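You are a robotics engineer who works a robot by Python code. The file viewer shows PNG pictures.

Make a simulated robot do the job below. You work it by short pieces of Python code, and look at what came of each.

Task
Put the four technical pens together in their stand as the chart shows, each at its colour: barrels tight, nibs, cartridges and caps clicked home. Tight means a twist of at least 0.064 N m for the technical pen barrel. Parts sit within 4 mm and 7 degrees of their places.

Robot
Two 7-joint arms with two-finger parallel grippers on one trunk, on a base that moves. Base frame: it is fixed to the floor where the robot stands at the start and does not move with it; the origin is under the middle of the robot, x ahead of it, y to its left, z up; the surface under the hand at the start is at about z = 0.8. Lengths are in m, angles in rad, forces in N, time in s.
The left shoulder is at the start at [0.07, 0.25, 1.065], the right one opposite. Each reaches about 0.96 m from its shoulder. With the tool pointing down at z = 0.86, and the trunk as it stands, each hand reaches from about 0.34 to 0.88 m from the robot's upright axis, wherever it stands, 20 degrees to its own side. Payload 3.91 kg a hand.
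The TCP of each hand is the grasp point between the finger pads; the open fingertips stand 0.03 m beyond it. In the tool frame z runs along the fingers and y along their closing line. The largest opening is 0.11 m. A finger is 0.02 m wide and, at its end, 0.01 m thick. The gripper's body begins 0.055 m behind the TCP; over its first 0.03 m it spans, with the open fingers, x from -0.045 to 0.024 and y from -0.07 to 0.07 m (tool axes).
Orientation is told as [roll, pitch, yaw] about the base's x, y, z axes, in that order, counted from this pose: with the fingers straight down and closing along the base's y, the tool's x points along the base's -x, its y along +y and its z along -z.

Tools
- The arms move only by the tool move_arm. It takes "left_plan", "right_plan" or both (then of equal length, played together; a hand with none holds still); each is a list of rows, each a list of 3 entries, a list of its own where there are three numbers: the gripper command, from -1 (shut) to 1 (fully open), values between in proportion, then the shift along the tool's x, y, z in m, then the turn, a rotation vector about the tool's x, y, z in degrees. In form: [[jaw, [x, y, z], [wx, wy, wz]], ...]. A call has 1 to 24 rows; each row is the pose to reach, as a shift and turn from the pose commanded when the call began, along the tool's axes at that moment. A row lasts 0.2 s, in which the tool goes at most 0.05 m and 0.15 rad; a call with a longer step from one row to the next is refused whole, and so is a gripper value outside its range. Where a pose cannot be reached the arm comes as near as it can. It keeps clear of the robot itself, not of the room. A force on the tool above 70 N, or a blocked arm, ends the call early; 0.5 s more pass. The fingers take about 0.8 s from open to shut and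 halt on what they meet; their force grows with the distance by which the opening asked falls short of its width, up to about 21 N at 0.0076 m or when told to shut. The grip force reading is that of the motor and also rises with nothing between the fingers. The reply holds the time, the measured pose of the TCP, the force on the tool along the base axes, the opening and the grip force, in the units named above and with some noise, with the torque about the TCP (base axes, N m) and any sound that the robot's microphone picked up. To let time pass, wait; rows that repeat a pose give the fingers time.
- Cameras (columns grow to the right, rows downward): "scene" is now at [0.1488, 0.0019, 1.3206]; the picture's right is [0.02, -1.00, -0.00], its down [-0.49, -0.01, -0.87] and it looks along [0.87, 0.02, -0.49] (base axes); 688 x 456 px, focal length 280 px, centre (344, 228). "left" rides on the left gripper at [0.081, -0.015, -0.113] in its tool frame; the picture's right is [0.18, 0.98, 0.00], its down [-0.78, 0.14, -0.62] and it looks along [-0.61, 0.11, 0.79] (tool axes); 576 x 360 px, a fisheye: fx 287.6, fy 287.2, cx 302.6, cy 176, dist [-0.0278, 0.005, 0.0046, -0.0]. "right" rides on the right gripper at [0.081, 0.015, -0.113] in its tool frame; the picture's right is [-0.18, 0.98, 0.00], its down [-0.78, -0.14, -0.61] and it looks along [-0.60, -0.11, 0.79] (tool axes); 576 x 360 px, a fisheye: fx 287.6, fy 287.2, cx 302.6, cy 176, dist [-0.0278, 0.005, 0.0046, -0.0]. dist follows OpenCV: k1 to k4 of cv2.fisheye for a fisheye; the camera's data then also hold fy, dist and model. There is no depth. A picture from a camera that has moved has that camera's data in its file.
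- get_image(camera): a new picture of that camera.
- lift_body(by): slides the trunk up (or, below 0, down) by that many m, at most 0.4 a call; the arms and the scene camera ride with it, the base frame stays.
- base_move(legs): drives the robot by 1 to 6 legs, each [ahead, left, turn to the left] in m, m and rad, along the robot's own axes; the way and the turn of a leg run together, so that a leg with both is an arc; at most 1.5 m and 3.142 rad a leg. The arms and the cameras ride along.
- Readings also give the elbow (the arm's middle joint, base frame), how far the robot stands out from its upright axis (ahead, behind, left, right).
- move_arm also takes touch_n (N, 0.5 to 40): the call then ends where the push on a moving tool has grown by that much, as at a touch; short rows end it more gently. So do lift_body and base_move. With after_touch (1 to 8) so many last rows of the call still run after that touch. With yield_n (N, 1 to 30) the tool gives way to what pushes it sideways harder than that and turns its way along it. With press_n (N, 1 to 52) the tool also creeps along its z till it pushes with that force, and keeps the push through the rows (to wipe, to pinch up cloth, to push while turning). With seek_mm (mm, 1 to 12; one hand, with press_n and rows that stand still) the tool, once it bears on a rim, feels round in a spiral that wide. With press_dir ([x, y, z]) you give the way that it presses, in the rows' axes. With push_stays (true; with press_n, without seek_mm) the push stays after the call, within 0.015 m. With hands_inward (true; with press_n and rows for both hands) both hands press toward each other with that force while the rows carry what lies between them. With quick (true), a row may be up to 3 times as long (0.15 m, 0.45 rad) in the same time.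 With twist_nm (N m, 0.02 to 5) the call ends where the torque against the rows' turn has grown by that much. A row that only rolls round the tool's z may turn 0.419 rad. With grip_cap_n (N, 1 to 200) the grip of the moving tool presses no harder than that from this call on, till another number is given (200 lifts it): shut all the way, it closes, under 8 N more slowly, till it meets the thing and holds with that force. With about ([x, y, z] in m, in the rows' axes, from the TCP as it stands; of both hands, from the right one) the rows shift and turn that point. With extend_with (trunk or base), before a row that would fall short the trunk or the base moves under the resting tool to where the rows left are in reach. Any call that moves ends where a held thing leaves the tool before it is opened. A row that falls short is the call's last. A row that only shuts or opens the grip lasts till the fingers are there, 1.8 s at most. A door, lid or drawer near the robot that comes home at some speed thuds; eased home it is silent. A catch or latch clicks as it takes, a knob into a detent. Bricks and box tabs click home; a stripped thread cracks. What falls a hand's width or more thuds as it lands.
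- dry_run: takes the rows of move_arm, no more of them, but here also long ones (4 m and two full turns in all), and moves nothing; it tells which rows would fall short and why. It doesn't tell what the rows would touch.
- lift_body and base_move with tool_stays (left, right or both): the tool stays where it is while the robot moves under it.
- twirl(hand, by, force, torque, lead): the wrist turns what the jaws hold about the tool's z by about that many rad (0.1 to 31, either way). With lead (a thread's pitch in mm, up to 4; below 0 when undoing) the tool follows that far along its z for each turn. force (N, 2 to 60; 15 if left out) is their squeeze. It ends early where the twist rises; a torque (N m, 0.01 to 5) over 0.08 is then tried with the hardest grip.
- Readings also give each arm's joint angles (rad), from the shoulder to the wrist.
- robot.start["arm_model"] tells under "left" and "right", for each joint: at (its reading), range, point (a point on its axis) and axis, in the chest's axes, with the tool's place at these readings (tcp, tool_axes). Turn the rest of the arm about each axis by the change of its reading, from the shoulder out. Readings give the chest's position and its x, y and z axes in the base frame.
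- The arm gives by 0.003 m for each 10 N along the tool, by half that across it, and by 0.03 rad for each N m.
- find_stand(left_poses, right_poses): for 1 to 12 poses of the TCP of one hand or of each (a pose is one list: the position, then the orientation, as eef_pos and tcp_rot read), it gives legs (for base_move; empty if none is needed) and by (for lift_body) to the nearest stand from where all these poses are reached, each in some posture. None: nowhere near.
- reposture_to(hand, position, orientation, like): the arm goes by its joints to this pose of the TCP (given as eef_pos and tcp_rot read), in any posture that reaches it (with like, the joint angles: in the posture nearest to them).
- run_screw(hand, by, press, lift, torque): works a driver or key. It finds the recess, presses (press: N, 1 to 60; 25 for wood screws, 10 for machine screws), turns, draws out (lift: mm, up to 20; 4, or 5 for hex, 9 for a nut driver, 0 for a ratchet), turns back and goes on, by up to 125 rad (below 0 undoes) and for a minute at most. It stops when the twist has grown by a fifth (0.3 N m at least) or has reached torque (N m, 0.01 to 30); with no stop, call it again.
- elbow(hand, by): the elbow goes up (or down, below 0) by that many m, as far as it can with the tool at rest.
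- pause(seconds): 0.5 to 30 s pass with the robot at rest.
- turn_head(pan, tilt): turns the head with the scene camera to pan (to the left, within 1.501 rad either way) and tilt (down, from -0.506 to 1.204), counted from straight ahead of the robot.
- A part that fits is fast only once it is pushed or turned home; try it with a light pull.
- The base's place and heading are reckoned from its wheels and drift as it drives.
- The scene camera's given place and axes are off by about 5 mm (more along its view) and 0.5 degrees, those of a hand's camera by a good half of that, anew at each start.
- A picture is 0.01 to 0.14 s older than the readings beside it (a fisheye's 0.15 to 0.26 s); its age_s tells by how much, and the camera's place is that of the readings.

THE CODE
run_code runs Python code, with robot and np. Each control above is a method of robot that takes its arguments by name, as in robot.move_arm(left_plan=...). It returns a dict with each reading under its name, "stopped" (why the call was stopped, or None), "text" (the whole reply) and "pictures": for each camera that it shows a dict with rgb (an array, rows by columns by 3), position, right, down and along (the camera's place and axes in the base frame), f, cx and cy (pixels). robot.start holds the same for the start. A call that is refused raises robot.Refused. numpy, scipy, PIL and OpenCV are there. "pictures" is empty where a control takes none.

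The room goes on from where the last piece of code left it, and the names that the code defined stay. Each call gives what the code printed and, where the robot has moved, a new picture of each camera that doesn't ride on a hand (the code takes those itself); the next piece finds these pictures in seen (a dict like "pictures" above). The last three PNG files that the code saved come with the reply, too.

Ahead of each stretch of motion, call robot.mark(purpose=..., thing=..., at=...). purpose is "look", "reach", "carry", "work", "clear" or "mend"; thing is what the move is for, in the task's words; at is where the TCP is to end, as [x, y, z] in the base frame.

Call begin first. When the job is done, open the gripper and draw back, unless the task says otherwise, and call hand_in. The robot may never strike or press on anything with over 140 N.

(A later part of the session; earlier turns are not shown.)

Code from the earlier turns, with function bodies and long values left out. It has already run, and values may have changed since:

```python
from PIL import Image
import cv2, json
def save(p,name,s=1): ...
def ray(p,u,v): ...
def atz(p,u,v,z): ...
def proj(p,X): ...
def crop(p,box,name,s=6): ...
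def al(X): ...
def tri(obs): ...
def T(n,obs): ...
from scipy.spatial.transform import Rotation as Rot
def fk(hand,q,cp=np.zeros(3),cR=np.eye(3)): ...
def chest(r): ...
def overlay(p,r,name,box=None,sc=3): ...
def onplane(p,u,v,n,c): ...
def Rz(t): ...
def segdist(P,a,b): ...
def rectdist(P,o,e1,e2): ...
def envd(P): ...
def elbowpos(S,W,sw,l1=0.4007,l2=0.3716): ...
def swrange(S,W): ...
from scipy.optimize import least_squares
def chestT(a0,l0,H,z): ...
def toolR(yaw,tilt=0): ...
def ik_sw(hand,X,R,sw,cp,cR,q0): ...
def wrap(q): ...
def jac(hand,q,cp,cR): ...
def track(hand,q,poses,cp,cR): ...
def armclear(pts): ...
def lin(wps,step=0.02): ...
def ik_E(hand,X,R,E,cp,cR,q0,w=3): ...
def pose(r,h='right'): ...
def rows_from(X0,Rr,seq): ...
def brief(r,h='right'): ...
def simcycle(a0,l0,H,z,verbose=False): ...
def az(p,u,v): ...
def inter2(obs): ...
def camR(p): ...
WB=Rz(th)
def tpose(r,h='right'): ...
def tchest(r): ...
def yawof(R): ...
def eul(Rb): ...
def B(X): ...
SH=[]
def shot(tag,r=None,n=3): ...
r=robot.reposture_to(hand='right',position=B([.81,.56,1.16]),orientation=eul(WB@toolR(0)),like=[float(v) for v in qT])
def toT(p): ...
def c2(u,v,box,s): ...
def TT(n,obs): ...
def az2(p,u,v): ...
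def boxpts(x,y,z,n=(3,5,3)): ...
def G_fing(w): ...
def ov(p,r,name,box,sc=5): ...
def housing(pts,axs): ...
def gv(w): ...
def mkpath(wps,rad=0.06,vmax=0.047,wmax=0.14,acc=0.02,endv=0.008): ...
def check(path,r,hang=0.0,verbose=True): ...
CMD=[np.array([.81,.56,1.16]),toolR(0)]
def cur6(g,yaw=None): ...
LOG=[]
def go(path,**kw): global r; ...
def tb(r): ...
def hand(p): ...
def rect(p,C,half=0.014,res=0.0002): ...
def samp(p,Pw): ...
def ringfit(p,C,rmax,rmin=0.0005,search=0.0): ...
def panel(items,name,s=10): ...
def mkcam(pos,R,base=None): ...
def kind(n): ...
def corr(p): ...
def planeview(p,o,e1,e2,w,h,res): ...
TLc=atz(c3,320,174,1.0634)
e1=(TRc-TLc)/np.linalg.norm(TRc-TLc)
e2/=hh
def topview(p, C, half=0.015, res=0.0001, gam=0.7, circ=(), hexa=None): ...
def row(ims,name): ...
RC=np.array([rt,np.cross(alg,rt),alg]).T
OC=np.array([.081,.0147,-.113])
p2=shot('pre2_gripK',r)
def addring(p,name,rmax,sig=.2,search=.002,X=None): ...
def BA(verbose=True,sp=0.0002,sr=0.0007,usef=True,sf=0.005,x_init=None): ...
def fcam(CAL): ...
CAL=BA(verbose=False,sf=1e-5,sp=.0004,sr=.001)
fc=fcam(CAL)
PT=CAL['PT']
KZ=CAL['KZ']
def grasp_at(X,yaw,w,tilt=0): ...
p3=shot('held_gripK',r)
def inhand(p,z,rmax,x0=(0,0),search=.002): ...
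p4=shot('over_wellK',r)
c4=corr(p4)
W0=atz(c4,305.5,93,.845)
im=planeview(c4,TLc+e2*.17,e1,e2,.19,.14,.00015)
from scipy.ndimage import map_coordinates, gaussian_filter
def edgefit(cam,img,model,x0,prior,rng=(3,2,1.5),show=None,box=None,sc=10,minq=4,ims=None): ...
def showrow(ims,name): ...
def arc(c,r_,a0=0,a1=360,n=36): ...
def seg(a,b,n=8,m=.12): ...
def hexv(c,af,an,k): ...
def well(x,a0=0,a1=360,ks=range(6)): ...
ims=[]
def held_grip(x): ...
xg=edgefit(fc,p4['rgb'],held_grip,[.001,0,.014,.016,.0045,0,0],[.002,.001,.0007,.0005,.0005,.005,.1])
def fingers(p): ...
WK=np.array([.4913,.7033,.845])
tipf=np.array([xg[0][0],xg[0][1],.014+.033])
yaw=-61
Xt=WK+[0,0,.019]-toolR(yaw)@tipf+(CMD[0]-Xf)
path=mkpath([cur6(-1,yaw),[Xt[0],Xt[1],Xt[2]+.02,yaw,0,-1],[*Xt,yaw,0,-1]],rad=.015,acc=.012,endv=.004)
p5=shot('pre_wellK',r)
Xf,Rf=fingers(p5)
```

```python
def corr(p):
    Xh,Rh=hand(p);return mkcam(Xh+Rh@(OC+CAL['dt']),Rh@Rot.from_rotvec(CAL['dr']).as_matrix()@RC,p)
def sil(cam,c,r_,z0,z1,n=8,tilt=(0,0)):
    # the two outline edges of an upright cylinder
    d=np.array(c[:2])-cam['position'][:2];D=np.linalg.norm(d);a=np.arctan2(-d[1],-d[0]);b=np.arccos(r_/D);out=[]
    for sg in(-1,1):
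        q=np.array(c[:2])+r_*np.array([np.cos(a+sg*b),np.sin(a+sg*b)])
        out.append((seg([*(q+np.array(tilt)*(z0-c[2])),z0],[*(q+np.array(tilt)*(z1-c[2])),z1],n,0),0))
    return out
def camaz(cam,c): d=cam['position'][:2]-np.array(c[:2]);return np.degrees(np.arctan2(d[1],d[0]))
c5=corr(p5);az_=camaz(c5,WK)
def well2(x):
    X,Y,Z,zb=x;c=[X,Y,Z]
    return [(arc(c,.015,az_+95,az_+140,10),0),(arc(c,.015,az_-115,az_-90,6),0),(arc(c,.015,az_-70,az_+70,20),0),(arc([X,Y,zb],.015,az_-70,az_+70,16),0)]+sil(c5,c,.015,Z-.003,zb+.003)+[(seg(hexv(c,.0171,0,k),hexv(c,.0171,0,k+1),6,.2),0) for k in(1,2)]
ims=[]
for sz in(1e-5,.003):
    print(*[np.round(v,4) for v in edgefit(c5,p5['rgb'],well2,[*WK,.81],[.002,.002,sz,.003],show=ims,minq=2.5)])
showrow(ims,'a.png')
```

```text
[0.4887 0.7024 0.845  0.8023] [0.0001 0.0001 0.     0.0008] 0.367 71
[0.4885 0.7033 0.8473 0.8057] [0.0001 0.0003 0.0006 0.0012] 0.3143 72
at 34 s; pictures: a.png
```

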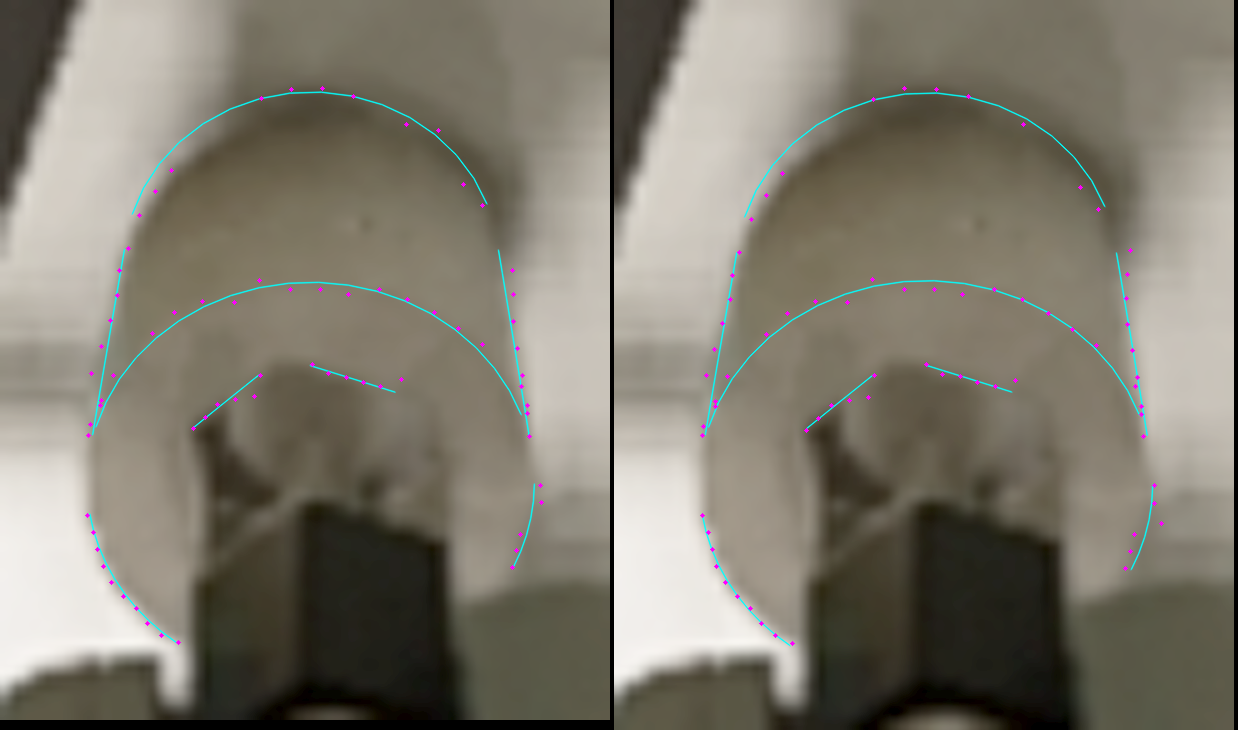

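```python
xs=[robot.get_image(camera='right') for i in range(3)]
print(xs[0]['text'],xs[0]['taken'])
def shift(a,b,box):
    f=lambda im:cv2.cvtColor(im[box[1]:box[3],box[0]:box[2]],cv2.COLOR_RGB2GRAY).astype(np.float32)
    M=np.eye(2,3,dtype=np.float32);cv2.findTransformECC(f(a),f(b),M,cv2.MOTION_TRANSLATION);return M[:,2].round(3)
for x in xs:
    q_=x['pictures']['right'];print(WB.T@q_['position']-p5['position'],q_['age_s'],shift(p5['rgb'],q_['rgb'],(230,10,380,110)),np.abs(q_['rgb'].astype(int)-p5['rgb']).mean())
save(p5,'right.png',2)
for (qb,path_,rr,kw),p in zip(LOG,SH[1:]):
    X,R=hand(p);Xr,Rr=tpose(rr);Xc=path_[-1][:3];Rc=toolR(*path_[-1][3:5]);_,_,t,TR=fk('right',rr['right_joint angles'],*tchest(rr))
    print(p['tag'],'cam-cmd',((X-Xc)*1e3).round(1),(Rot.from_matrix(R@Rc.T).as_rotvec()*1e3).round(1),'read-cmd',((Xr-Xc)*1e3).round(1),(Rot.from_matrix(Rr@Rc.T).as_rotvec()*1e3).round(1),'fk-cmd',((t-Xc)*1e3).round(1),(Rot.from_matrix(TR@Rc.T).as_rotvec()*1e3).round(1))
```

```text
taken 
[0. 0. 0.] 0.246 [ 0.002 -0.001] 0.8802195859053498
[0. 0. 0.] 0.246 [-0.    -0.001] 0.8220566486625515
[0. 0. 0.] 0.246 [0.003 0.001] 0.6617701903292181
pre_gripK cam-cmd [-0.2 -2.  -0.4] [-2.1  5.1 -1.1] read-cmd [-1.2 -0.7  1. ] [-0.7  3.9 -0.5] fk-cmd [-3.4 -1.8  2.3] [ 0.4  2.4 -0.1]
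pre2_gripK cam-cmd [-0.  -0.9 -0.4] [-3.1  4.1 -2.4] read-cmd [-1.  -0.4  1.4] [-1.3  2.7 -2.4] fk-cmd [-2.2 -0.8  2.7] [ 1.2  1.5 -3.6]
held_gripK cam-cmd [ 1.1 -0.9  0.3] [-1.5  2.3 -3.7] read-cmd [-0.6 -1.1  1.5] [-0.4  0.9 -2.4] fk-cmd [-1.1 -2.   4.3] [ 1.4 -1.1 -4.9]
over_wellK cam-cmd [ 1.6  0.  -0.7] [-6.1 -3.   1.9] read-cmd [ 0.2  0.2 -1.5] [-5.3 -0.8 -0.5] fk-cmd [-0.4 -1.2  1. ] [-1.9 -4.8 -1.3]
pre_wellK cam-cmd [ 0.5 -0.8 -1.2] [-3.9  0.9  3.2] read-cmd [-0.1  0.6 -0.4] [-1.5  2.6  3.9] fk-cmd [-0.3 -1.   1.5] [ 0.2 -2.1  2.7]
at 34 s; pictures: right.png
```

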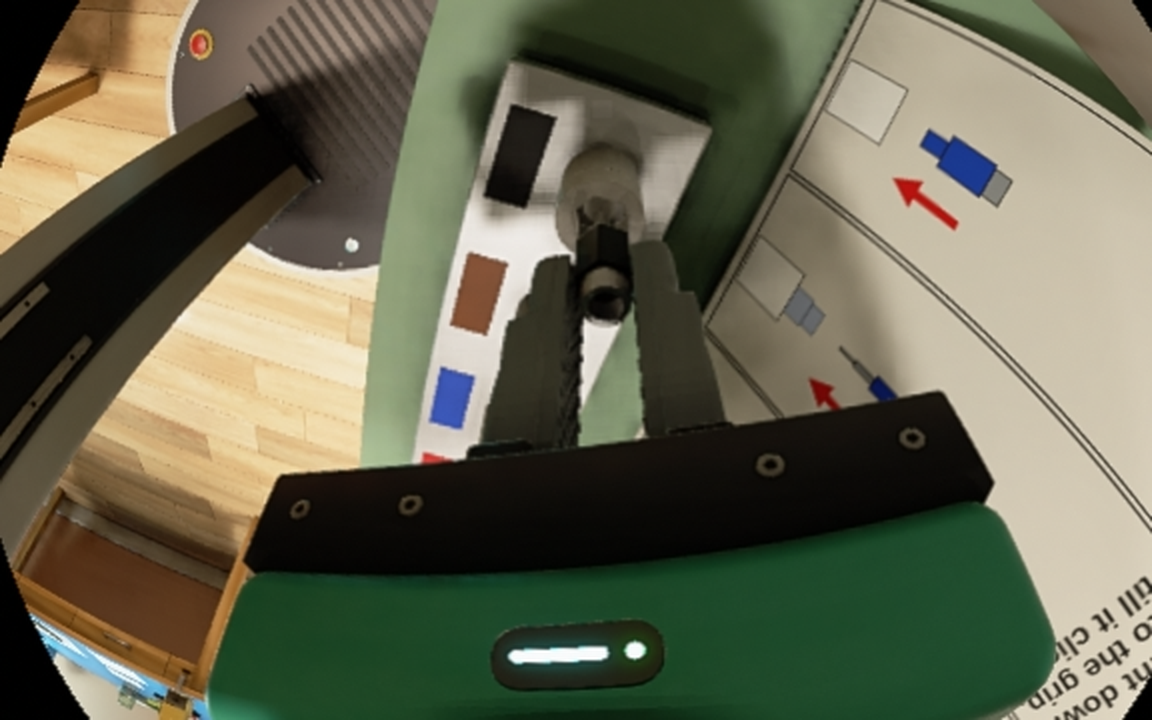

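```python
r=robot.pause(seconds=0.5);tb(r)
p6=shot('pre_wellK_b',r);print(shift(p5['rgb'],p6['rgb'],(230,10,380,110)),((p6['position']-p5['position'])*1e3).round(2),(Rot.from_matrix(camR(p6)@camR(p5).T).as_rotvec()*1e3).round(2),p6['age_s'])
c5=corr(p6);ims=[]
print(*[np.round(v,4) for v in edgefit(c5,p6['rgb'],well2,[*WK,.81],[.002,.002,1e-5,.003],show=ims,minq=2.5)])
Xf,Rf=fingers(p6);print((Xf+Rf@tipf).round(4))
```

```text
t 34.7 stop None pos [0.4897 0.701  0.9102] yaw -60.8 z-ax [-0.003 -0.001] F [ 0.4 -0.3  0.6] T [ 0.04 -0.05 -0.01] w 0.0152 gf 20.9 q [1.152, 0.644, -1.984, 1.972, -2.192, 1.141, 0.295] el [0.716 0.457 1.265] cz 1.4079
[ 0.247 -0.57 ] [-0.1  -0.41  0.  ] [-0.21 -0.12 -0.21] 0.224
[0.4886 0.7025 0.845  0.8088] [0.0001 0.0001 0.     0.0006] 0.281 72
[0.4901 0.7018 0.8635]
at 35 s; pictures: scene
```

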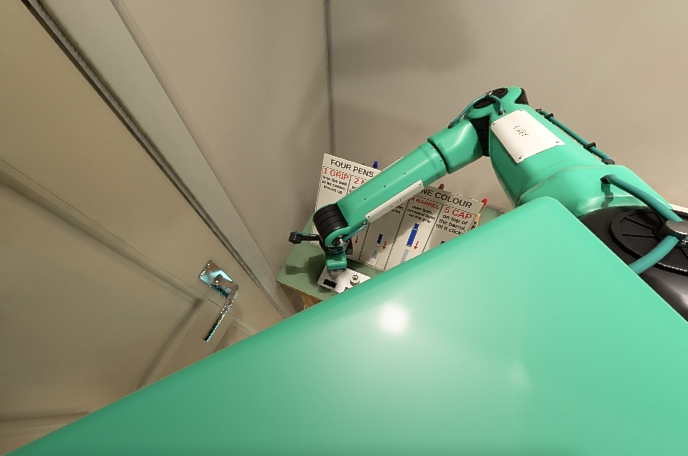

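```python
def planepts(cam,uv,o,n):
    return np.array([cam['position']+(d:=ray(cam,*x))*((o-cam['position'])@n)/(d@n) for x in uv])
def match(ca,cb,X,o_n,half=.006):
    # where the patch round X (on a plane) seen in ca lies in cb
    e1_,e2_=o_n;res=.0002
    A_=planeview(ca,X-half*(e1_+e2_),e1_,e2_,2*half+1e-9,2*half+1e-9,res);h2=half+.005
    B_=planeview(cb,X-h2*(e1_+e2_),e1_,e2_,2*h2+1e-9,2*h2+1e-9,res)
    m=cv2.matchTemplate(B_,A_,cv2.TM_CCOEFF_NORMED);_,mx,_,loc=cv2.minMaxLoc(m)
    d=np.array(loc)*res-.005;return proj(cb,X+d[0]*e1_+d[1]*e2_)[0],mx,d
c6=corr(p6);c4=corr(p4);ex=np.array([1.,0,0]);ey=np.array([0,1.,0])
Xs=planepts(c6,[(255,53),(278,58),(242,98),(265,104),(234,126),(253,129),(225,163),(244,168),(220,183),(237,186),(214,211),(231,215),(257,29),(355,63)],np.array([0,0,.809]),np.array([0,0,1.]))
M_=[match(c6,c4,X,(ex,ey)) for X in Xs]
Xc=planepts(c6,[(428,30),(453,45),(440,72),(462,70),(500,103),(506,92),(447,90),(478,112),(408,166),(388,160)],TLc,np.cross(e1,e2))
M2=[match(c6,c4,X,(e1,e2)) for X in Xc]
for X,m in zip(np.r_[Xs,Xc],M_+M2): print(X.round(4),round(m[1],2),(m[2]*1e3).round(1))
XX=np.r_[Xs,Xc];UU=np.array([m[0] for m in M_+M2])
def f(x):
    c=mkcam(c4['position']+x[:3]*1e-3,Rot.from_rotvec(x[3:]*1e-3).as_matrix()@camR(c4));return (proj(c,XX)-UU).ravel()
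o=least_squares(f,np.zeros(6),loss='soft_l1',f_scale=.3);print(o.x.round(2),np.abs(o.fun).mean())
```

```text
[0.4468 0.7216 0.809 ] 0.93 [2.8 0. ]
[0.4645 0.7227 0.809 ] 0.95 [3.  0.6]
[0.4466 0.6824 0.809 ] 0.89 [3.2 1.4]
[0.4659 0.6827 0.809 ] 0.86 [2.2 1. ]
[0.4459 0.6552 0.809 ] 0.99 [3.  0.8]
[0.4623 0.6573 0.809 ] 0.99 [3.  0.8]
[0.4454 0.6143 0.809 ] 0.99 [3.2 1.4]
[0.4638 0.6144 0.809 ] 0.99 [3.2 1. ]
[0.4445 0.5886 0.809 ] 0.99 [3.4 1. ]
[0.4617 0.5905 0.809 ] 0.95 [2.2 0.8]
[0.4436 0.5467 0.809 ] 0.99 [3.2 1.6]
[0.4628 0.5473 0.809 ] 0.98 [3.2 1.6]
[0.443  0.7401 0.809 ] 0.83 [3.  0.6]
[0.5203 0.7386 0.809 ] 0.97 [2.  0.2]
[0.5589 0.7875 0.8167] 0.98 [-1.  -3.2]
[0.5714 0.7865 0.8377] 0.96 [-1.  -2.8]
[0.5716 0.7639 0.8384] 0.94 [-1.2 -3. ]
[0.5791 0.7741 0.8507] 1.0 [-1.  -2.8]
[0.597  0.7706 0.8808] 0.99 [-1.2 -2.4]
[0.5969 0.779  0.8806] 0.98 [-1.  -2.4]
[0.5776 0.7558 0.8485] 0.99 [-1.2 -3. ]
[0.5919 0.7565 0.8725] 0.99 [-1.2 -2.6]
[0.5796 0.6906 0.853 ] 0.98 [-1.6 -3. ]
[0.5705 0.6818 0.8377] 0.92 [-1.6 -3.2]
[ 1.28 -0.28  0.41 -1.35 14.68 -3.24] 0.18466002567659098
at 35 s; pictures: none, as the robot has not moved
```

```python
def resync():
    p=shot('sync',r,1);SH.pop();X,R=hand(p);return X,R
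def lower(dxy,dz_fast,dz_slow,step=.0016,touch=4,g=-1,**kw):
    c=cur6(g);zs=list(np.linspace(0,dz_fast,max(2,int(np.ceil(dz_fast/.005)))+1)[1:])+list(dz_fast+np.linspace(0,dz_slow,int(np.ceil(dz_slow/step))+1)[1:])
    path=np.array([[c[0]+dxy[0],c[1]+dxy[1],c[2]-z,c[3],c[4],g] for z in zs])
    path[0,2]=c[2]-zs[0]*.5
    return go(path,touch_n=touch,**kw)
Xb=hand(p6)[0]
lower((-.0015,.0008),.015,.019)
p7=shot('in_wellK',r);panel([(p7,(255,80,355,200))],'a.png',7)
Xf,Rf=fingers(p7);print((Xf+Rf@tipf).round(4),Rf[:2,2].round(4),hand(p7)[0].round(4),CMD[0])
```

```text
t 36.5 stop stopped in row 6 (right hand): the force on the tool changed by as much as was asked; the commanded pose now lies on the row's line, as far along as the tool got pos [0.4891 0.7017 0.895 ] yaw -60.8 z-ax [-0.004  0.   ] F [-0.9  0.9  0.4] T [ 0.    0.05 -0.02] w 0.0152 gf 20.6 q [1.133, 0.627, -2.0, 1.934, -2.208, 1.112, 0.295] el [0.714 0.463 1.261] cz 1.4089
   >> stopped in row 6 (right hand): the force on the tool changed by as much as was asked; the commanded pose now lies on the row's line, as far along as the tool got
[0.4891 0.7027 0.8485] [-0.0009 -0.0025] [0.4892 0.7002 0.8944] [0.48836685 0.70143215 0.87659937]
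at 37 s; pictures: scene, a.png
```

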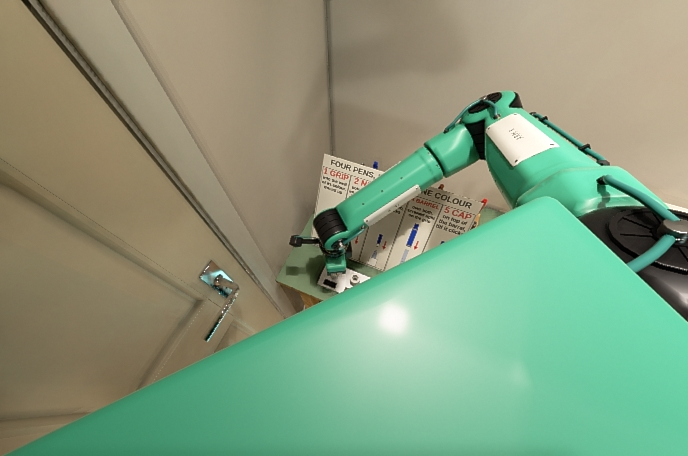

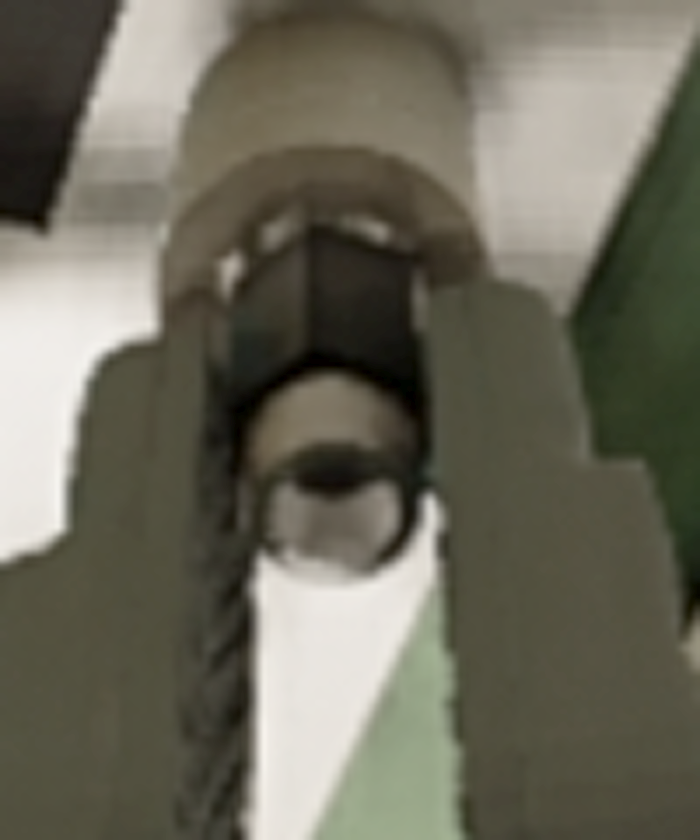

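```python
c5=corr(p7);ims=[]
def well3(x):
    X,Y,Z,zb=x;c=[X,Y,Z]
    return [(arc(c,.015,az_-85,az_+85,24),0),(arc([X,Y,zb],.015,az_-70,az_+70,16),0)]+sil(c5,c,.015,Z-.003,zb+.003)+[(seg(hexv(c,.0171,0,k),hexv(c,.0171,0,k+1),6,.2),0) for k in(1,2)]
for sz in(1e-5,.003):
    print(*[np.round(v,4) for v in edgefit(c5,p7['rgb'],well3,[.4886,.7025,.845,.809],[.002,.002,sz,.003],show=ims,minq=2.5)])
xg=edgefit(fc,p7['rgb'],held_grip,[.001,0,.014,.016,.0045,0,0],[.002,.001,.0007,.0005,.0005,.005,.1],show=ims);print(*[np.round(v,4) for v in xg])
showrow(ims,'a.png')
```

```text
[0.4887 0.7022 0.845  0.8088] [0.0001 0.0001 0.     0.0005] 0.1861 61
[0.4885 0.7027 0.8465 0.8106] [0.0001 0.0003 0.0007 0.0011] 0.1959 61
[ 0.0007 -0.0001  0.0145  0.0156  0.0047 -0.0017 -0.0075] [0.0005 0.0001 0.0008 0.0003 0.0001 0.0047 0.0343] 0.2089 53
at 37 s; pictures: a.png
```

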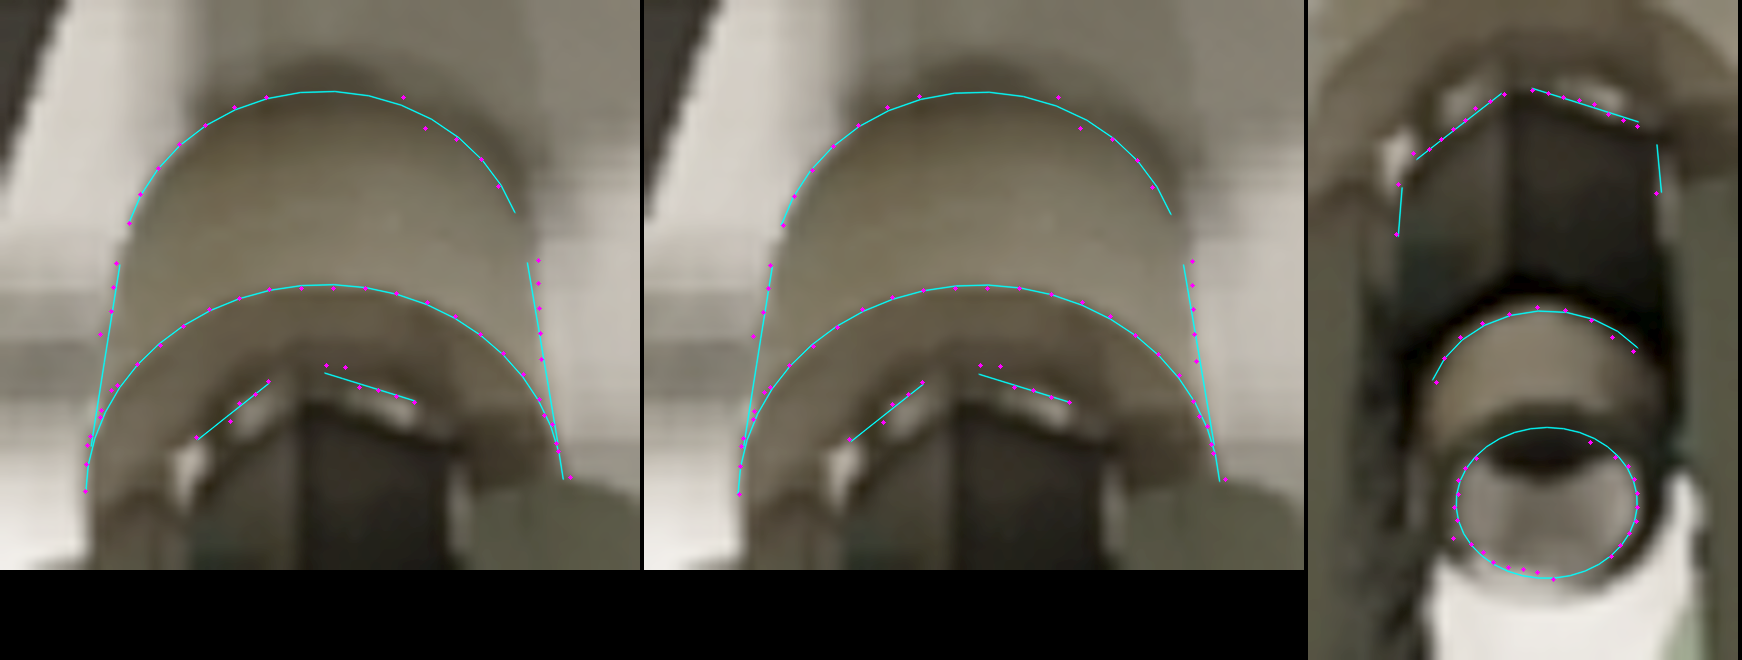

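```python
def rel(rows,**kw):
    global r
    qb=r['right_joint angles'];r=robot.move_arm(right_plan=rows,**kw);LOG.append((qb,None,r,kw));tb(r);return r
robot.mark(purpose="work",thing="black grip into its well",at=B([.488,.702,.883]))
rel([[-1,[.001,-.0003,0],[0,0,0]]]*3,press_n=8,seek_mm=3)
p8=shot('in2_wellK',r);panel([(p8,(255,80,355,200))],'a.png',7)
Xf,Rf=fingers(p8);print((Xf+Rf@tipf).round(4),Rf[:2,2].round(4),hand(p8)[0].round(4))
```

```text
t 45.8 stop stopped in row 3 (right hand): it sank and bears again, or is held from two sides; the commanded pose is now the measured one pos [0.4873 0.7036 0.8822] yaw -60.9 z-ax [ 0.012 -0.014] F [ 2.  -2.2 -0.4] T [-0.12 -0.12  0.  ] w 0.0152 gf 20.9 q [1.105, 0.609, -1.99, 1.904, -2.222, 1.127, 0.297] el [0.709 0.465 1.25 ] cz 1.4088
   >> the right tool went since the first touch: [0.0002, 0.0012, 0.0005]
   >> stopped in row 3 (right hand): it sank and bears again, or is held from two sides; the commanded pose is now the measured one
[0.4894 0.7055 0.8361] [ 0.0136 -0.014 ] [0.4889 0.7036 0.882 ]
at 46 s; pictures: scene, a.png
```

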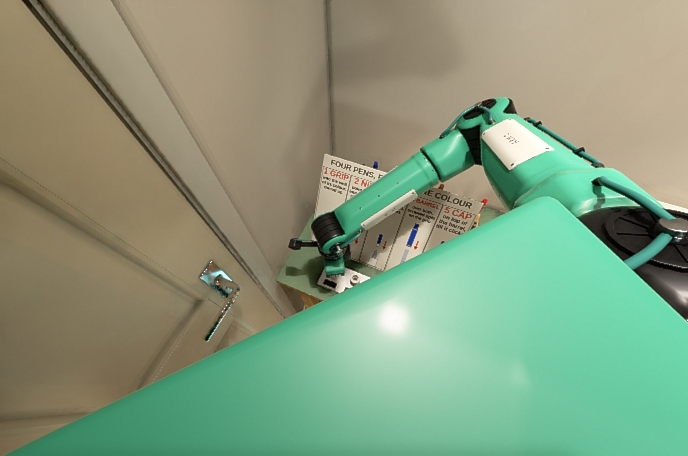

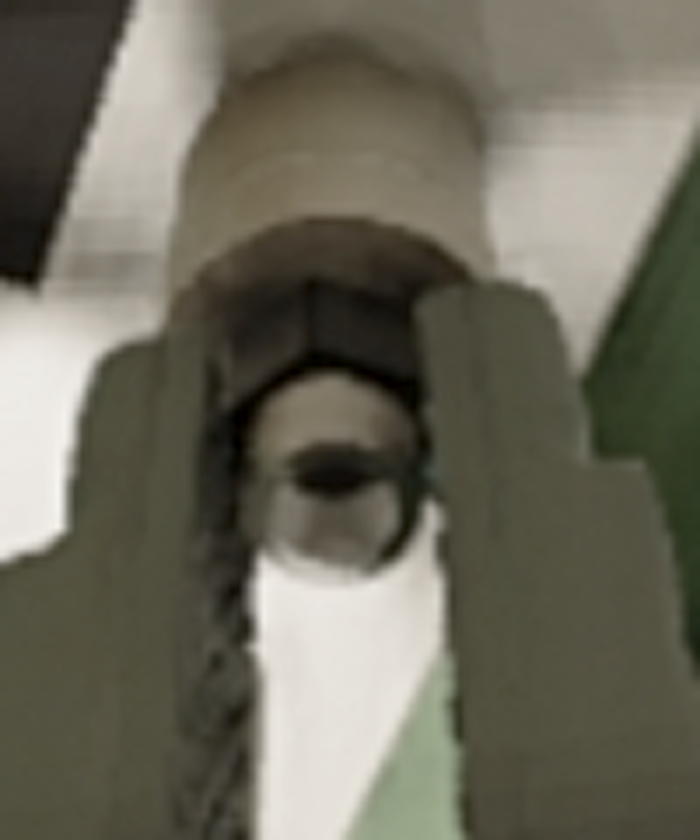

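```python
def well4(x):
    X,Y,Z,zb,ro=x;c=[X,Y,Z]
    return [(arc(c,ro,az_-60,az_+60,24),0),(arc([X,Y,zb],ro,az_-70,az_+70,16),0)]+sil(c5,c,ro,Z-.006,zb+.003)
ims=[]
for p in(p6,p7,p8):
    c5=corr(p)
    x=edgefit(c5,p['rgb'],well4,[.4886,.7033,.848,.812,.015],[.002,.002,1e-5,.003,.0005],show=ims,minq=2.5,rng=(4,2,1.5));print(*[np.round(v,4) for v in x])
    Xf,Rf=fingers(p);print('   in fingers',(Rf.T@(x[0][:3]-Xf)).round(4))
xg=edgefit(fc,p8['rgb'],lambda x:held_grip(x)[:1]+held_grip(x)[-1:],[.001,0,.014,.016,.0045,0,0],[.002,.001,1e-5,.0005,.0005,.005,.1]);print(*[np.round(v,4) for v in xg])
showrow(ims,'a.png')
```

```text
[0.4882 0.704  0.848  0.8138 0.0148] [0.0001 0.0002 0.     0.0007 0.0001] 0.2183 54
   in fingers [ 0.0037 -0.0008  0.0625]
[0.4883 0.7035 0.848  0.8123 0.0148] [0.0001 0.0001 0.     0.0005 0.0001] 0.1926 50
   in fingers [ 0.0019 -0.0004  0.0475]
[0.4895 0.7059 0.848  0.8124 0.0148] [0.0001 0.0001 0.     0.0005 0.0001] 0.2085 51
   in fingers [0.0008 0.0001 0.0351]
[ 0.0009 -0.0001  0.014   0.016   0.0047  0.0005  0.    ] [0.0001 0.0001 0.     0.0005 0.     0.0048 0.1   ] 0.2472 35
at 46 s; pictures: a.png
```

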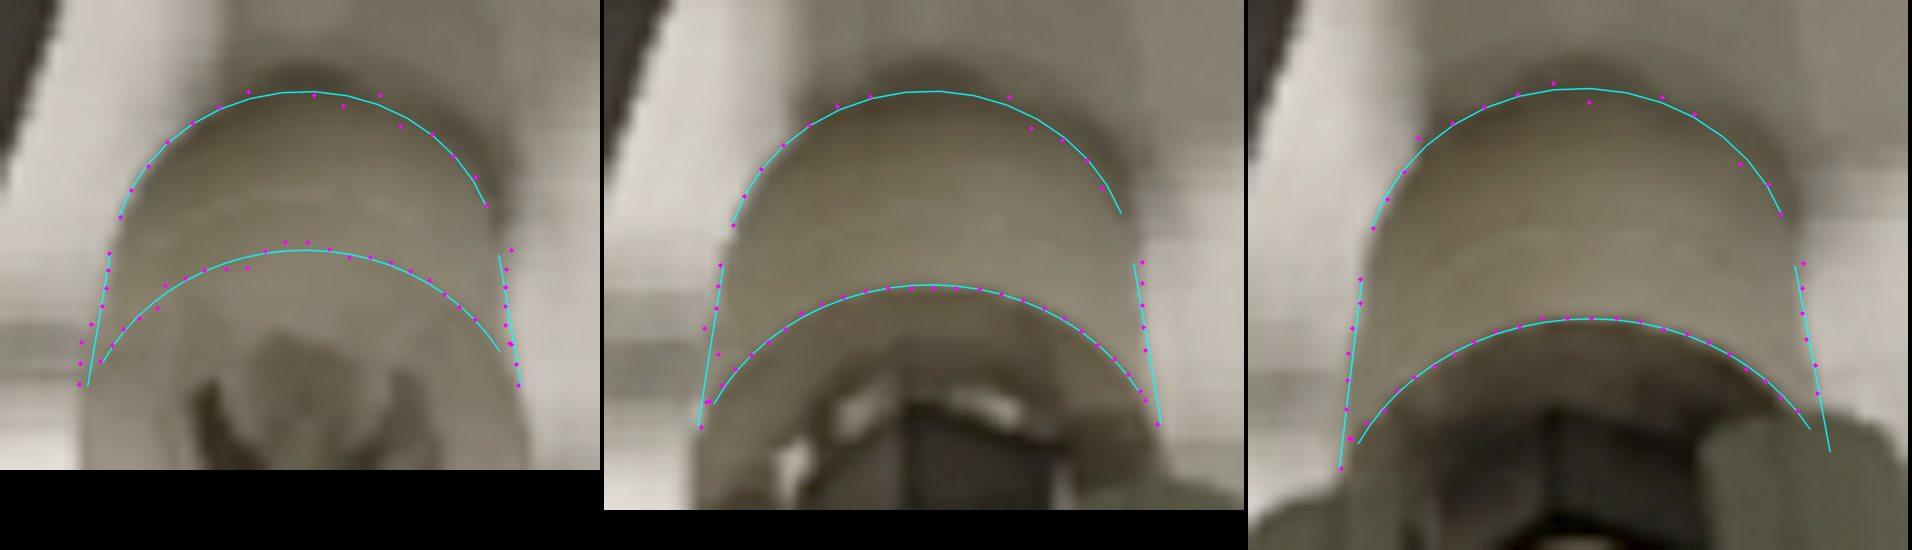

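```python
c7=corr(p7);c8=corr(p8)
Xs2=Xs+[0,0,0.003];
for nm,ca,cb in(('6-7',c6,c7),('7-8',c7,c8)):
    Xs2=planepts(c6,[(255,53),(278,58),(242,98),(234,126),(253,129),(225,163),(244,168),(257,29),(355,63)],np.array([0,0,.812]),np.array([0,0,1.]))
    print(nm,'stand',[tuple((match(ca,cb,X,(ex,ey))[2]*1e3).round(1)) for X in Xs2].__repr__().replace('np.float64',''))
    print(nm,'chart',[tuple((match(ca,cb,X,(e1,e2))[2]*1e3).round(1)) for X in Xc].__repr__().replace('np.float64',''))
save(p8,'right.png',2)
```

```text
6-7 stand [((-0.4), (-0.2)), ((-0.2), (0.0)), ((-0.2), (-0.4)), ((-0.2), (-0.4)), ((-0.2), (-0.4)), ((-0.2), (-0.4)), ((-0.2), (-0.6)), ((0.0), (0.0)), ((0.0), (0.0))]
6-7 chart [((0.0), (0.2)), ((0.0), (0.0)), ((0.0), (0.0)), ((0.0), (0.0)), ((0.0), (0.0)), ((0.0), (0.0)), ((0.2), (-0.2)), ((0.0), (0.0)), ((0.2), (0.0)), ((0.0), (0.2))]
7-8 stand [((1.4), (2.2)), ((1.2), (2.0)), ((1.4), (2.6)), ((1.4), (2.6)), ((1.6), (2.6)), ((1.6), (2.8)), ((0.8), (2.8)), ((0.6), (2.4)), ((1.0), (2.0))]
7-8 chart [((-1.8), (-0.6)), ((-1.6), (-0.4)), ((-2.0), (-0.4)), ((-2.0), (-0.2)), ((-2.0), (0.0)), ((-2.0), (0.0)), ((-2.2), (-0.2)), ((-2.2), (0.0)), ((-2.8), (-0.2)), ((-2.8), (-0.4))]
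at 46 s; pictures: right.png
```

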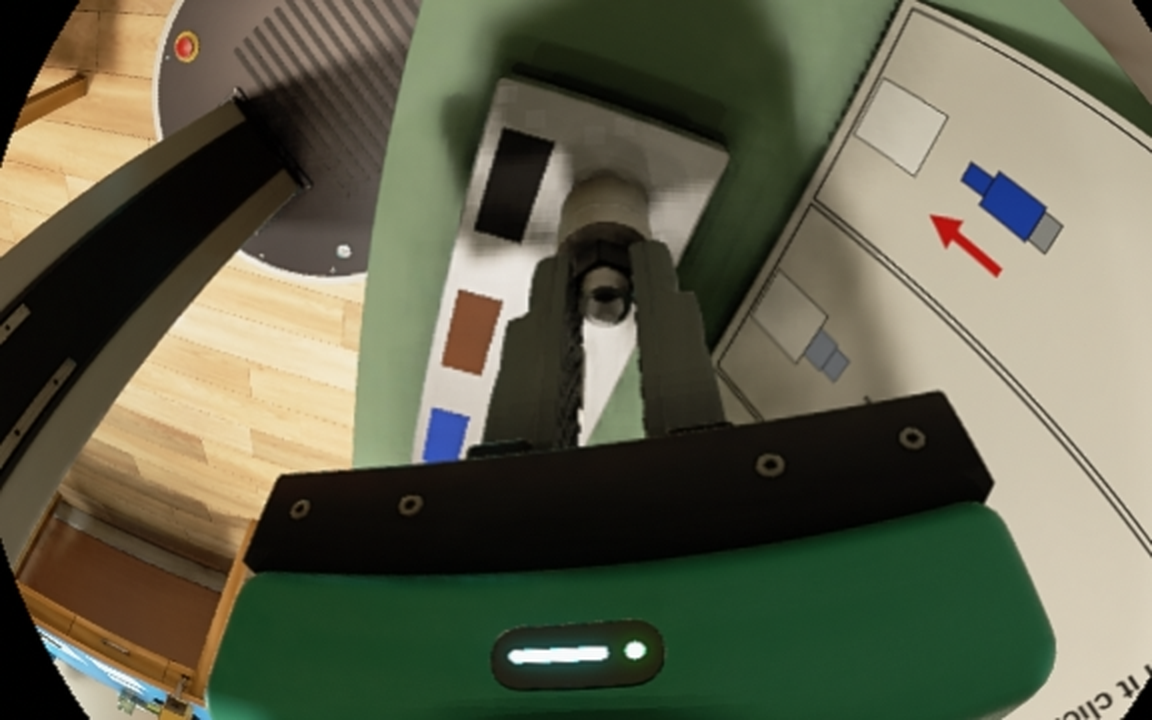

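```python
def mkpath(wps,rad=0.06,vmax=0.048,wmax=0.14,head=(.008,.018,.032),tail=(0,.003,.009,.02,.034)):
    W=np.array(wps,float);sc=np.array([1,1,1,np.radians(1)*vmax/wmax,np.radians(1)*vmax/wmax,0])
    def d(a,b):
        e=(b-a)*sc;return max(np.linalg.norm(e[:3]),np.linalg.norm(e[3:5]))+1e-9
    pts=[W[0]]
    for i in range(1,len(W)-1):
        r_=rad[i-1] if np.ndim(rad) else rad
        d0=d(W[i-1],W[i]);d1=d(W[i],W[i+1])
        a=W[i]+(W[i-1]-W[i])*min(r_/d0,.5 if i>1 else .9);b=W[i]+(W[i+1]-W[i])*min(r_/d1,.5 if i<len(W)-2 else .9)
        for t in np.linspace(0,1,12): pts.append((1-t)**2*a+2*t*(1-t)*W[i]+t*t*b)
    pts.append(W[-1]);pts=np.array(pts)
    S=np.r_[0,np.cumsum([d(a,b) for a,b in zip(pts[:-1],pts[1:])])]
    for n in range(2,80):
        v=np.array([min(head[k] if k<len(head) else vmax,tail[n-1-k] if n-1-k<len(tail) else vmax) for k in range(n)])
        if v.sum()>=S[-1]: break
    ss=np.cumsum(v)*S[-1]/v.sum()
    return np.array([[np.interp(x,S,pts[:,j]) for j in range(6)] for x in ss])
def sync(p=None):
    if p is None: p=shot('sync',r,1);SH.pop()
    CMD[0],CMD[1]=fingers(p)
def here(g,yaw): return [*CMD[0],yaw,0,g]
def to_rack(X,yaw0,yaw,w,zup=.04,tilt=0,ztop=1.135,w0=None):
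    c=here(gv(w0 or w),yaw0);g=gv(w);lm=max(c[1]*.5+X[1]*.5,X[1]) if X[1]>c[1] else c[1]*.5+X[1]*.5
    ac=.812 if X[0]<.84 else .84
    wps=[c,[c[0],c[1],c[2]+zup,yaw0,0,c[5]],[.60,c[1]*.75+X[1]*.25,ztop-.03,yaw0*.7+yaw*.3,0,g],[.71,lm,ztop+.01,yaw0*.3+yaw*.7,tilt*.3,g],[ac,X[1]*.9+.1*lm,ztop-.03,yaw,tilt,g],[X[0],X[1],X[2]+.06,yaw,tilt,g],[*X,yaw,tilt,g]]
    return np.vstack([c,mkpath(wps,rad=[.025,.1,.1,.1,.04],head=(.012,.028))])
sync(p8)
print({k:PT[k].round(4) for k in('brown grip','black grip','blue cap')})
path=to_rack([*PT['brown grip'][:2],.889],-61,-63.5,.032)
print(path.round(3));check(path,r);
```

```text
{'brown grip': array([0.7984, 0.3482, 0.8524]), 'black grip': array([0.807 , 0.4852, 0.8524]), 'blue cap': array([0.8096, 0.5308, 0.8462])}
[[  0.489   0.706   0.883 -61.      0.     -0.418]
 [  0.489   0.706   0.895 -61.      0.     -0.418]
 [  0.492   0.703   0.921 -61.019   0.     -0.418]
 [  0.512   0.688   0.96  -61.151   0.     -0.418]
 [  0.534   0.67    0.996 -61.301   0.     -0.418]
 [  0.556   0.652   1.032 -61.452   0.     -0.418]
 [  0.58    0.632   1.066 -61.626   0.     -0.418]
 [  0.608   0.61    1.096 -61.842   0.     -0.418]
 [  0.639   0.584   1.118 -62.108   0.     -0.418]
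 [  0.673   0.556   1.13  -62.411   0.     -0.418]
 [  0.705   0.523   1.135 -62.684   0.     -0.418]
 [  0.734   0.487   1.133 -62.916   0.     -0.418]
 [  0.759   0.449   1.126 -63.112   0.     -0.418]
 [  0.782   0.412   1.112 -63.284   0.     -0.418]
 [  0.8     0.379   1.085 -63.426   0.     -0.418]
 [  0.806   0.36    1.044 -63.495   0.     -0.418]
 [  0.803   0.354   0.998 -63.5     0.     -0.418]
 [  0.799   0.349   0.952 -63.5     0.     -0.418]
 [  0.798   0.348   0.92  -63.5     0.     -0.418]
 [  0.798   0.348   0.901 -63.5     0.     -0.418]
 [  0.798   0.348   0.892 -63.5     0.     -0.418]
 [  0.798   0.348   0.889 -63.5     0.     -0.418]
 [  0.798   0.348   0.889 -63.5     0.     -0.418]]
23 rows {'body': (np.float64(0.055), 'chart'), 'cam': (np.float64(0.05), 'chart'), 'wrist': (np.float64(0.057), 'chart'), 'tip': (np.float64(0.032), 'chart'), 'arm': (np.float64(0.078), 'sketch')} err 0.0002 qend [ 1.3   1.45 -2.25  1.62 -1.7   0.63 -0.95] elbow [0.681 0.167 1.38 ] j2max 1.74 j4max 2.27
at 46 s; pictures: none, as the robot has not moved
```

```python
def safe(path,hang=0,m=.012,quiet=False):
    res,o=check(path,r,hang=hang,verbose=False);Q=np.array([x[0] for x in o]);err=max(x[1] for x in o)
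    print(len(path),'rows',{k:(float(v[0]),v[1]) for k,v in res.items()},'err %.4f'%err,'qend',Q[-1].round(2),'el',o[-1][2][3].round(3),'dq/row %.2f'%(3*np.abs(np.diff(Q,axis=0))[1:].max()))
    assert len(path)<=24 and err<.002 and min(v[0] for v in res.values())>=m
    return path
robot.mark(purpose="reach",thing="brown grip",at=B([*PT['brown grip'][:2],.865]))
go(safe(path))
p=shot('pre_gripN',r);save(p,'right.png',2);print(fingers(p)[0].round(4),fingers(p)[1][:2,2].round(4))
```

```text
23 rows {'body': (0.055, 'chart'), 'cam': (0.05, 'chart'), 'wrist': (0.057, 'chart'), 'tip': (0.032, 'chart'), 'arm': (0.078, 'sketch')} err 0.0002 qend [ 1.3   1.45 -2.25  1.62 -1.7   0.63 -0.95] el [0.681 0.167 1.38 ] dq/row 0.14
t 51.0 stop None pos [0.7965 0.3459 0.8851] yaw -63.3 z-ax [-0.005  0.004] F [ 0.8 -0.1 -0.1] T [ 0.03 -0.01  0.01] w 0.0326 gf 0.0 q [1.196, 1.463, -2.136, 1.63, -1.707, 0.637, -0.956] el [0.68  0.162 1.376] cz 1.4059
[0.7985 0.348  0.8849] [-0.0058  0.0044]
at 51 s; pictures: scene, right.png
```

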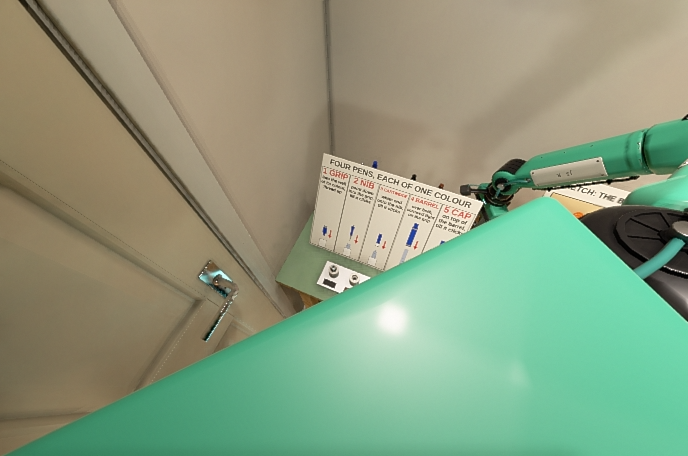

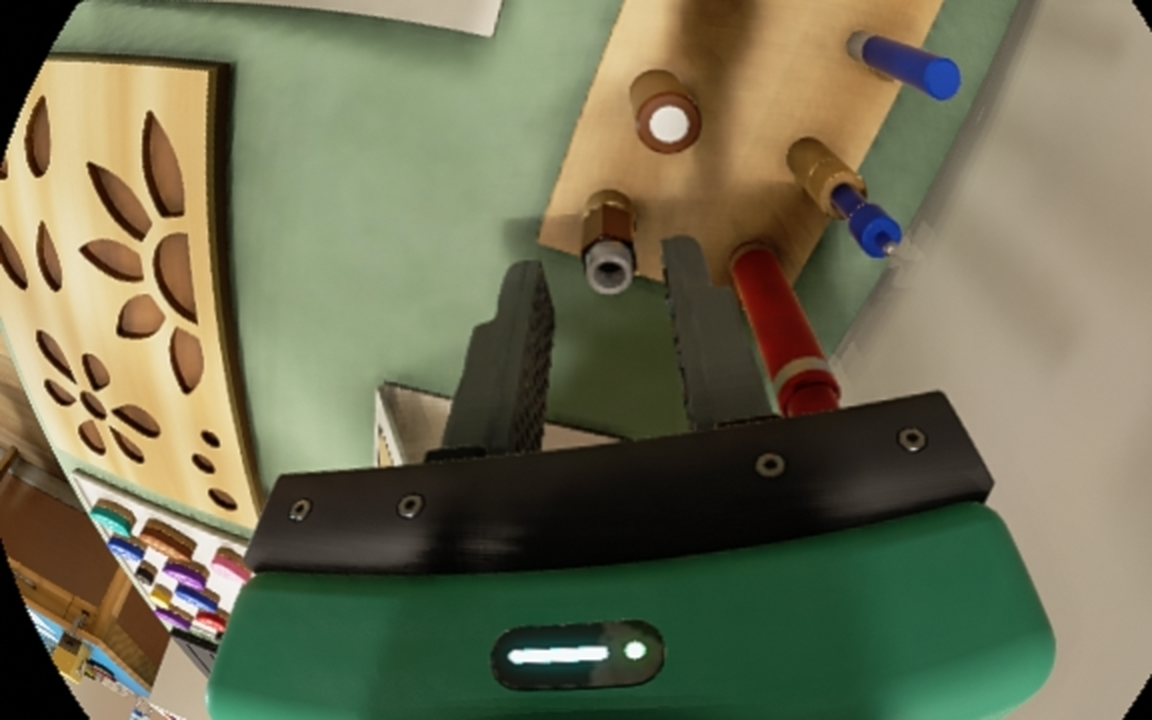

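```python
def fit_grip(p,X0,an0=-3.5,ims=None,z=None,sz=1e-5,seated=False):
    c=corr(p);a0=camaz(c,X0);z=KZ['grip'] if z is None else z
    X1=ringfit(c,[X0[0],X0[1],z],.0056,search=.003)[1]
    k0=int(round((a0-an0)/60))
    def m(x):
        X,Y,Z,an,rb,ro=x;b=[X,Y,Z-.033];mm=[X,Y,Z-.009]
        out=[(arc([X,Y,Z],rb),0),(arc([X,Y,Z],ro,a0+110,a0+250,16),0),(arc(mm,ro,a0-60,a0+60,10),0)]
        if seated: b=[X,Y,Z-.021]
        else: out+=[(seg(hexv(b,.016,an,k0),hexv(b,.016,an,k0+s_)),0) for s_ in(-1,1)]
        return out+[(seg(hexv(b,.016,an,k0+s_),hexv(mm,.016,an,k0+s_)),0) for s_ in(-1,0,1)]
    x,sd,e,n=edgefit(c,p['rgb'],m,[X1[0],X1[1],z,np.radians(an0),.0044,.0066],[.002,.002,sz,.1,.0004,.0004],show=ims)
    print('grip',x.round(4),'angle %.1f'%np.degrees(x[3]),'err %.2f'%e,n);return x
ims=[]
fit_grip(p2,PT['black grip'],ims=ims)
x=fit_grip(p,PT['brown grip'],ims=ims);showrow(ims,'a.png')
Xf,Rf=fingers(p);print(Rf.T@(x[:3]-Xf))
```

```text
grip [0.8075 0.4855 0.8524 0.0075 0.0044 0.0066] angle 0.4 err 0.19 99
grip [0.7995 0.3482 0.8524 0.0067 0.0045 0.0065] angle 0.4 err 0.20 101
[-0.00046544  0.00106272  0.03246429]
at 51 s; pictures: a.png
```

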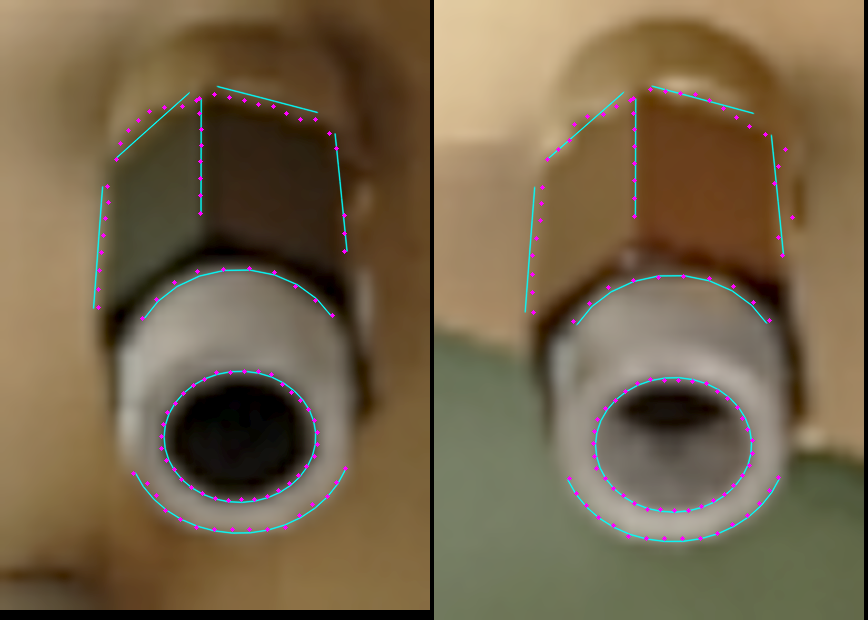

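```python
def grasp(X,yaw,w,tilt=0,**kw):
    c=np.array([*CMD[0],yaw,tilt,gv(w)]);e=np.array([*X,yaw,tilt,gv(w)]);D=abs(c[2]-e[2])
    fr=[.3,.68,.92,1] if D<.035 else [.2,.5,.78,.94,1]
    path=[]
    for k,f_ in enumerate(fr):
        x=c+(e-c)*f_;x[:2]=c[:2]+(e[:2]-c[:2])*min(1,(k+1)/2);path.append(x)
    path.append([*X,yaw,tilt,-1]);return go(np.array(path),**kw)
def to_stand(X,yaw0,yaw,hang,zfree=.05,tilt0=0,tilt=0,clear=.03):
    c=[*CMD[0],yaw0,tilt0,-1];ztop=1.065+hang+clear+.015;ac=.815 if c[0]<.84 else .835
    lm=max(c[1]*.5+X[1]*.5,min(c[1],X[1])+.02)
    wps=[c,[c[0],c[1],c[2]+zfree,yaw0,tilt0,-1],[ac,c[1]*.85+lm*.15,ztop-.035,yaw0,tilt0*.5+tilt*.5,-1],[.70,lm,ztop+.01,yaw0*.7+yaw*.3,tilt,-1],[.56,X[1]*.85+lm*.15,max(ztop-.07,X[2]+.07),yaw0*.2+yaw*.8,tilt,-1],[X[0],X[1],X[2]+.045,yaw,tilt,-1],[*X,yaw,tilt,-1]]
    return mkpath(wps,rad=[.02,.1,.1,.1,.04],head=(.008,.02,.035))
WELL={'black':np.array([.4883,.7035,.848]),'brown':np.array([.4878,.6375,.848]),'blue':np.array([.4872,.5715,.848]),'red':np.array([.4866,.5055,.848])}
sync(p)
grasp([x[0],x[1],x[2]+.0135],-63.5,.032)
assert .0135<r['right_gripper_width']<.017
Xt=WELL['brown']+[0,0,.047+.019]
path=to_stand(Xt,-63.5,-60.5,.059)
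robot.mark(purpose="carry",thing="brown grip",at=B(WELL['brown']+[0,0,.035]))
go(safe(path,.059))
p=shot('pre_wellN',r);save(p,'right.png',2);print(fingers(p)[0].round(4),fingers(p)[1][:2,2].round(4),Xt)
```

```text
t 52.5 stop None pos [0.795  0.3468 0.8666] yaw -63.8 z-ax [0.003 0.   ] F [-0.4 -0.3  0.3] T [ 0.02  0.03 -0.02] w 0.0153 gf 21.1 q [1.159, 1.422, -2.147, 1.595, -1.719, 0.592, -0.92] el [0.684 0.175 1.368] cz 1.4059
23 rows {'body': (0.054, 'sketch'), 'cam': (0.052, 'chart'), 'wrist': (0.056, 'chart'), 'tip': (0.039, 'chart'), 'arm': (0.07, 'sketch')} err 0.0002 qend [ 1.06  0.79 -1.94  2.1  -2.31  1.19  0.29] el [0.72  0.391 1.255] dq/row 0.15
t 57.2 stop None pos [0.4861 0.6378 0.915 ] yaw -60.7 z-ax [ 0.    -0.002] F [ 0.2  0.3 -0.4] T [-0.02  0.03 -0.03] w 0.0152 gf 20.9 q [1.026, 0.798, -1.916, 2.11, -2.325, 1.203, 0.286] el [0.719 0.388 1.251] cz 1.4098
[0.4874 0.64   0.915 ] [ 0.0016 -0.0018] [0.4878 0.6375 0.914 ]
at 57 s; pictures: scene, right.png
```

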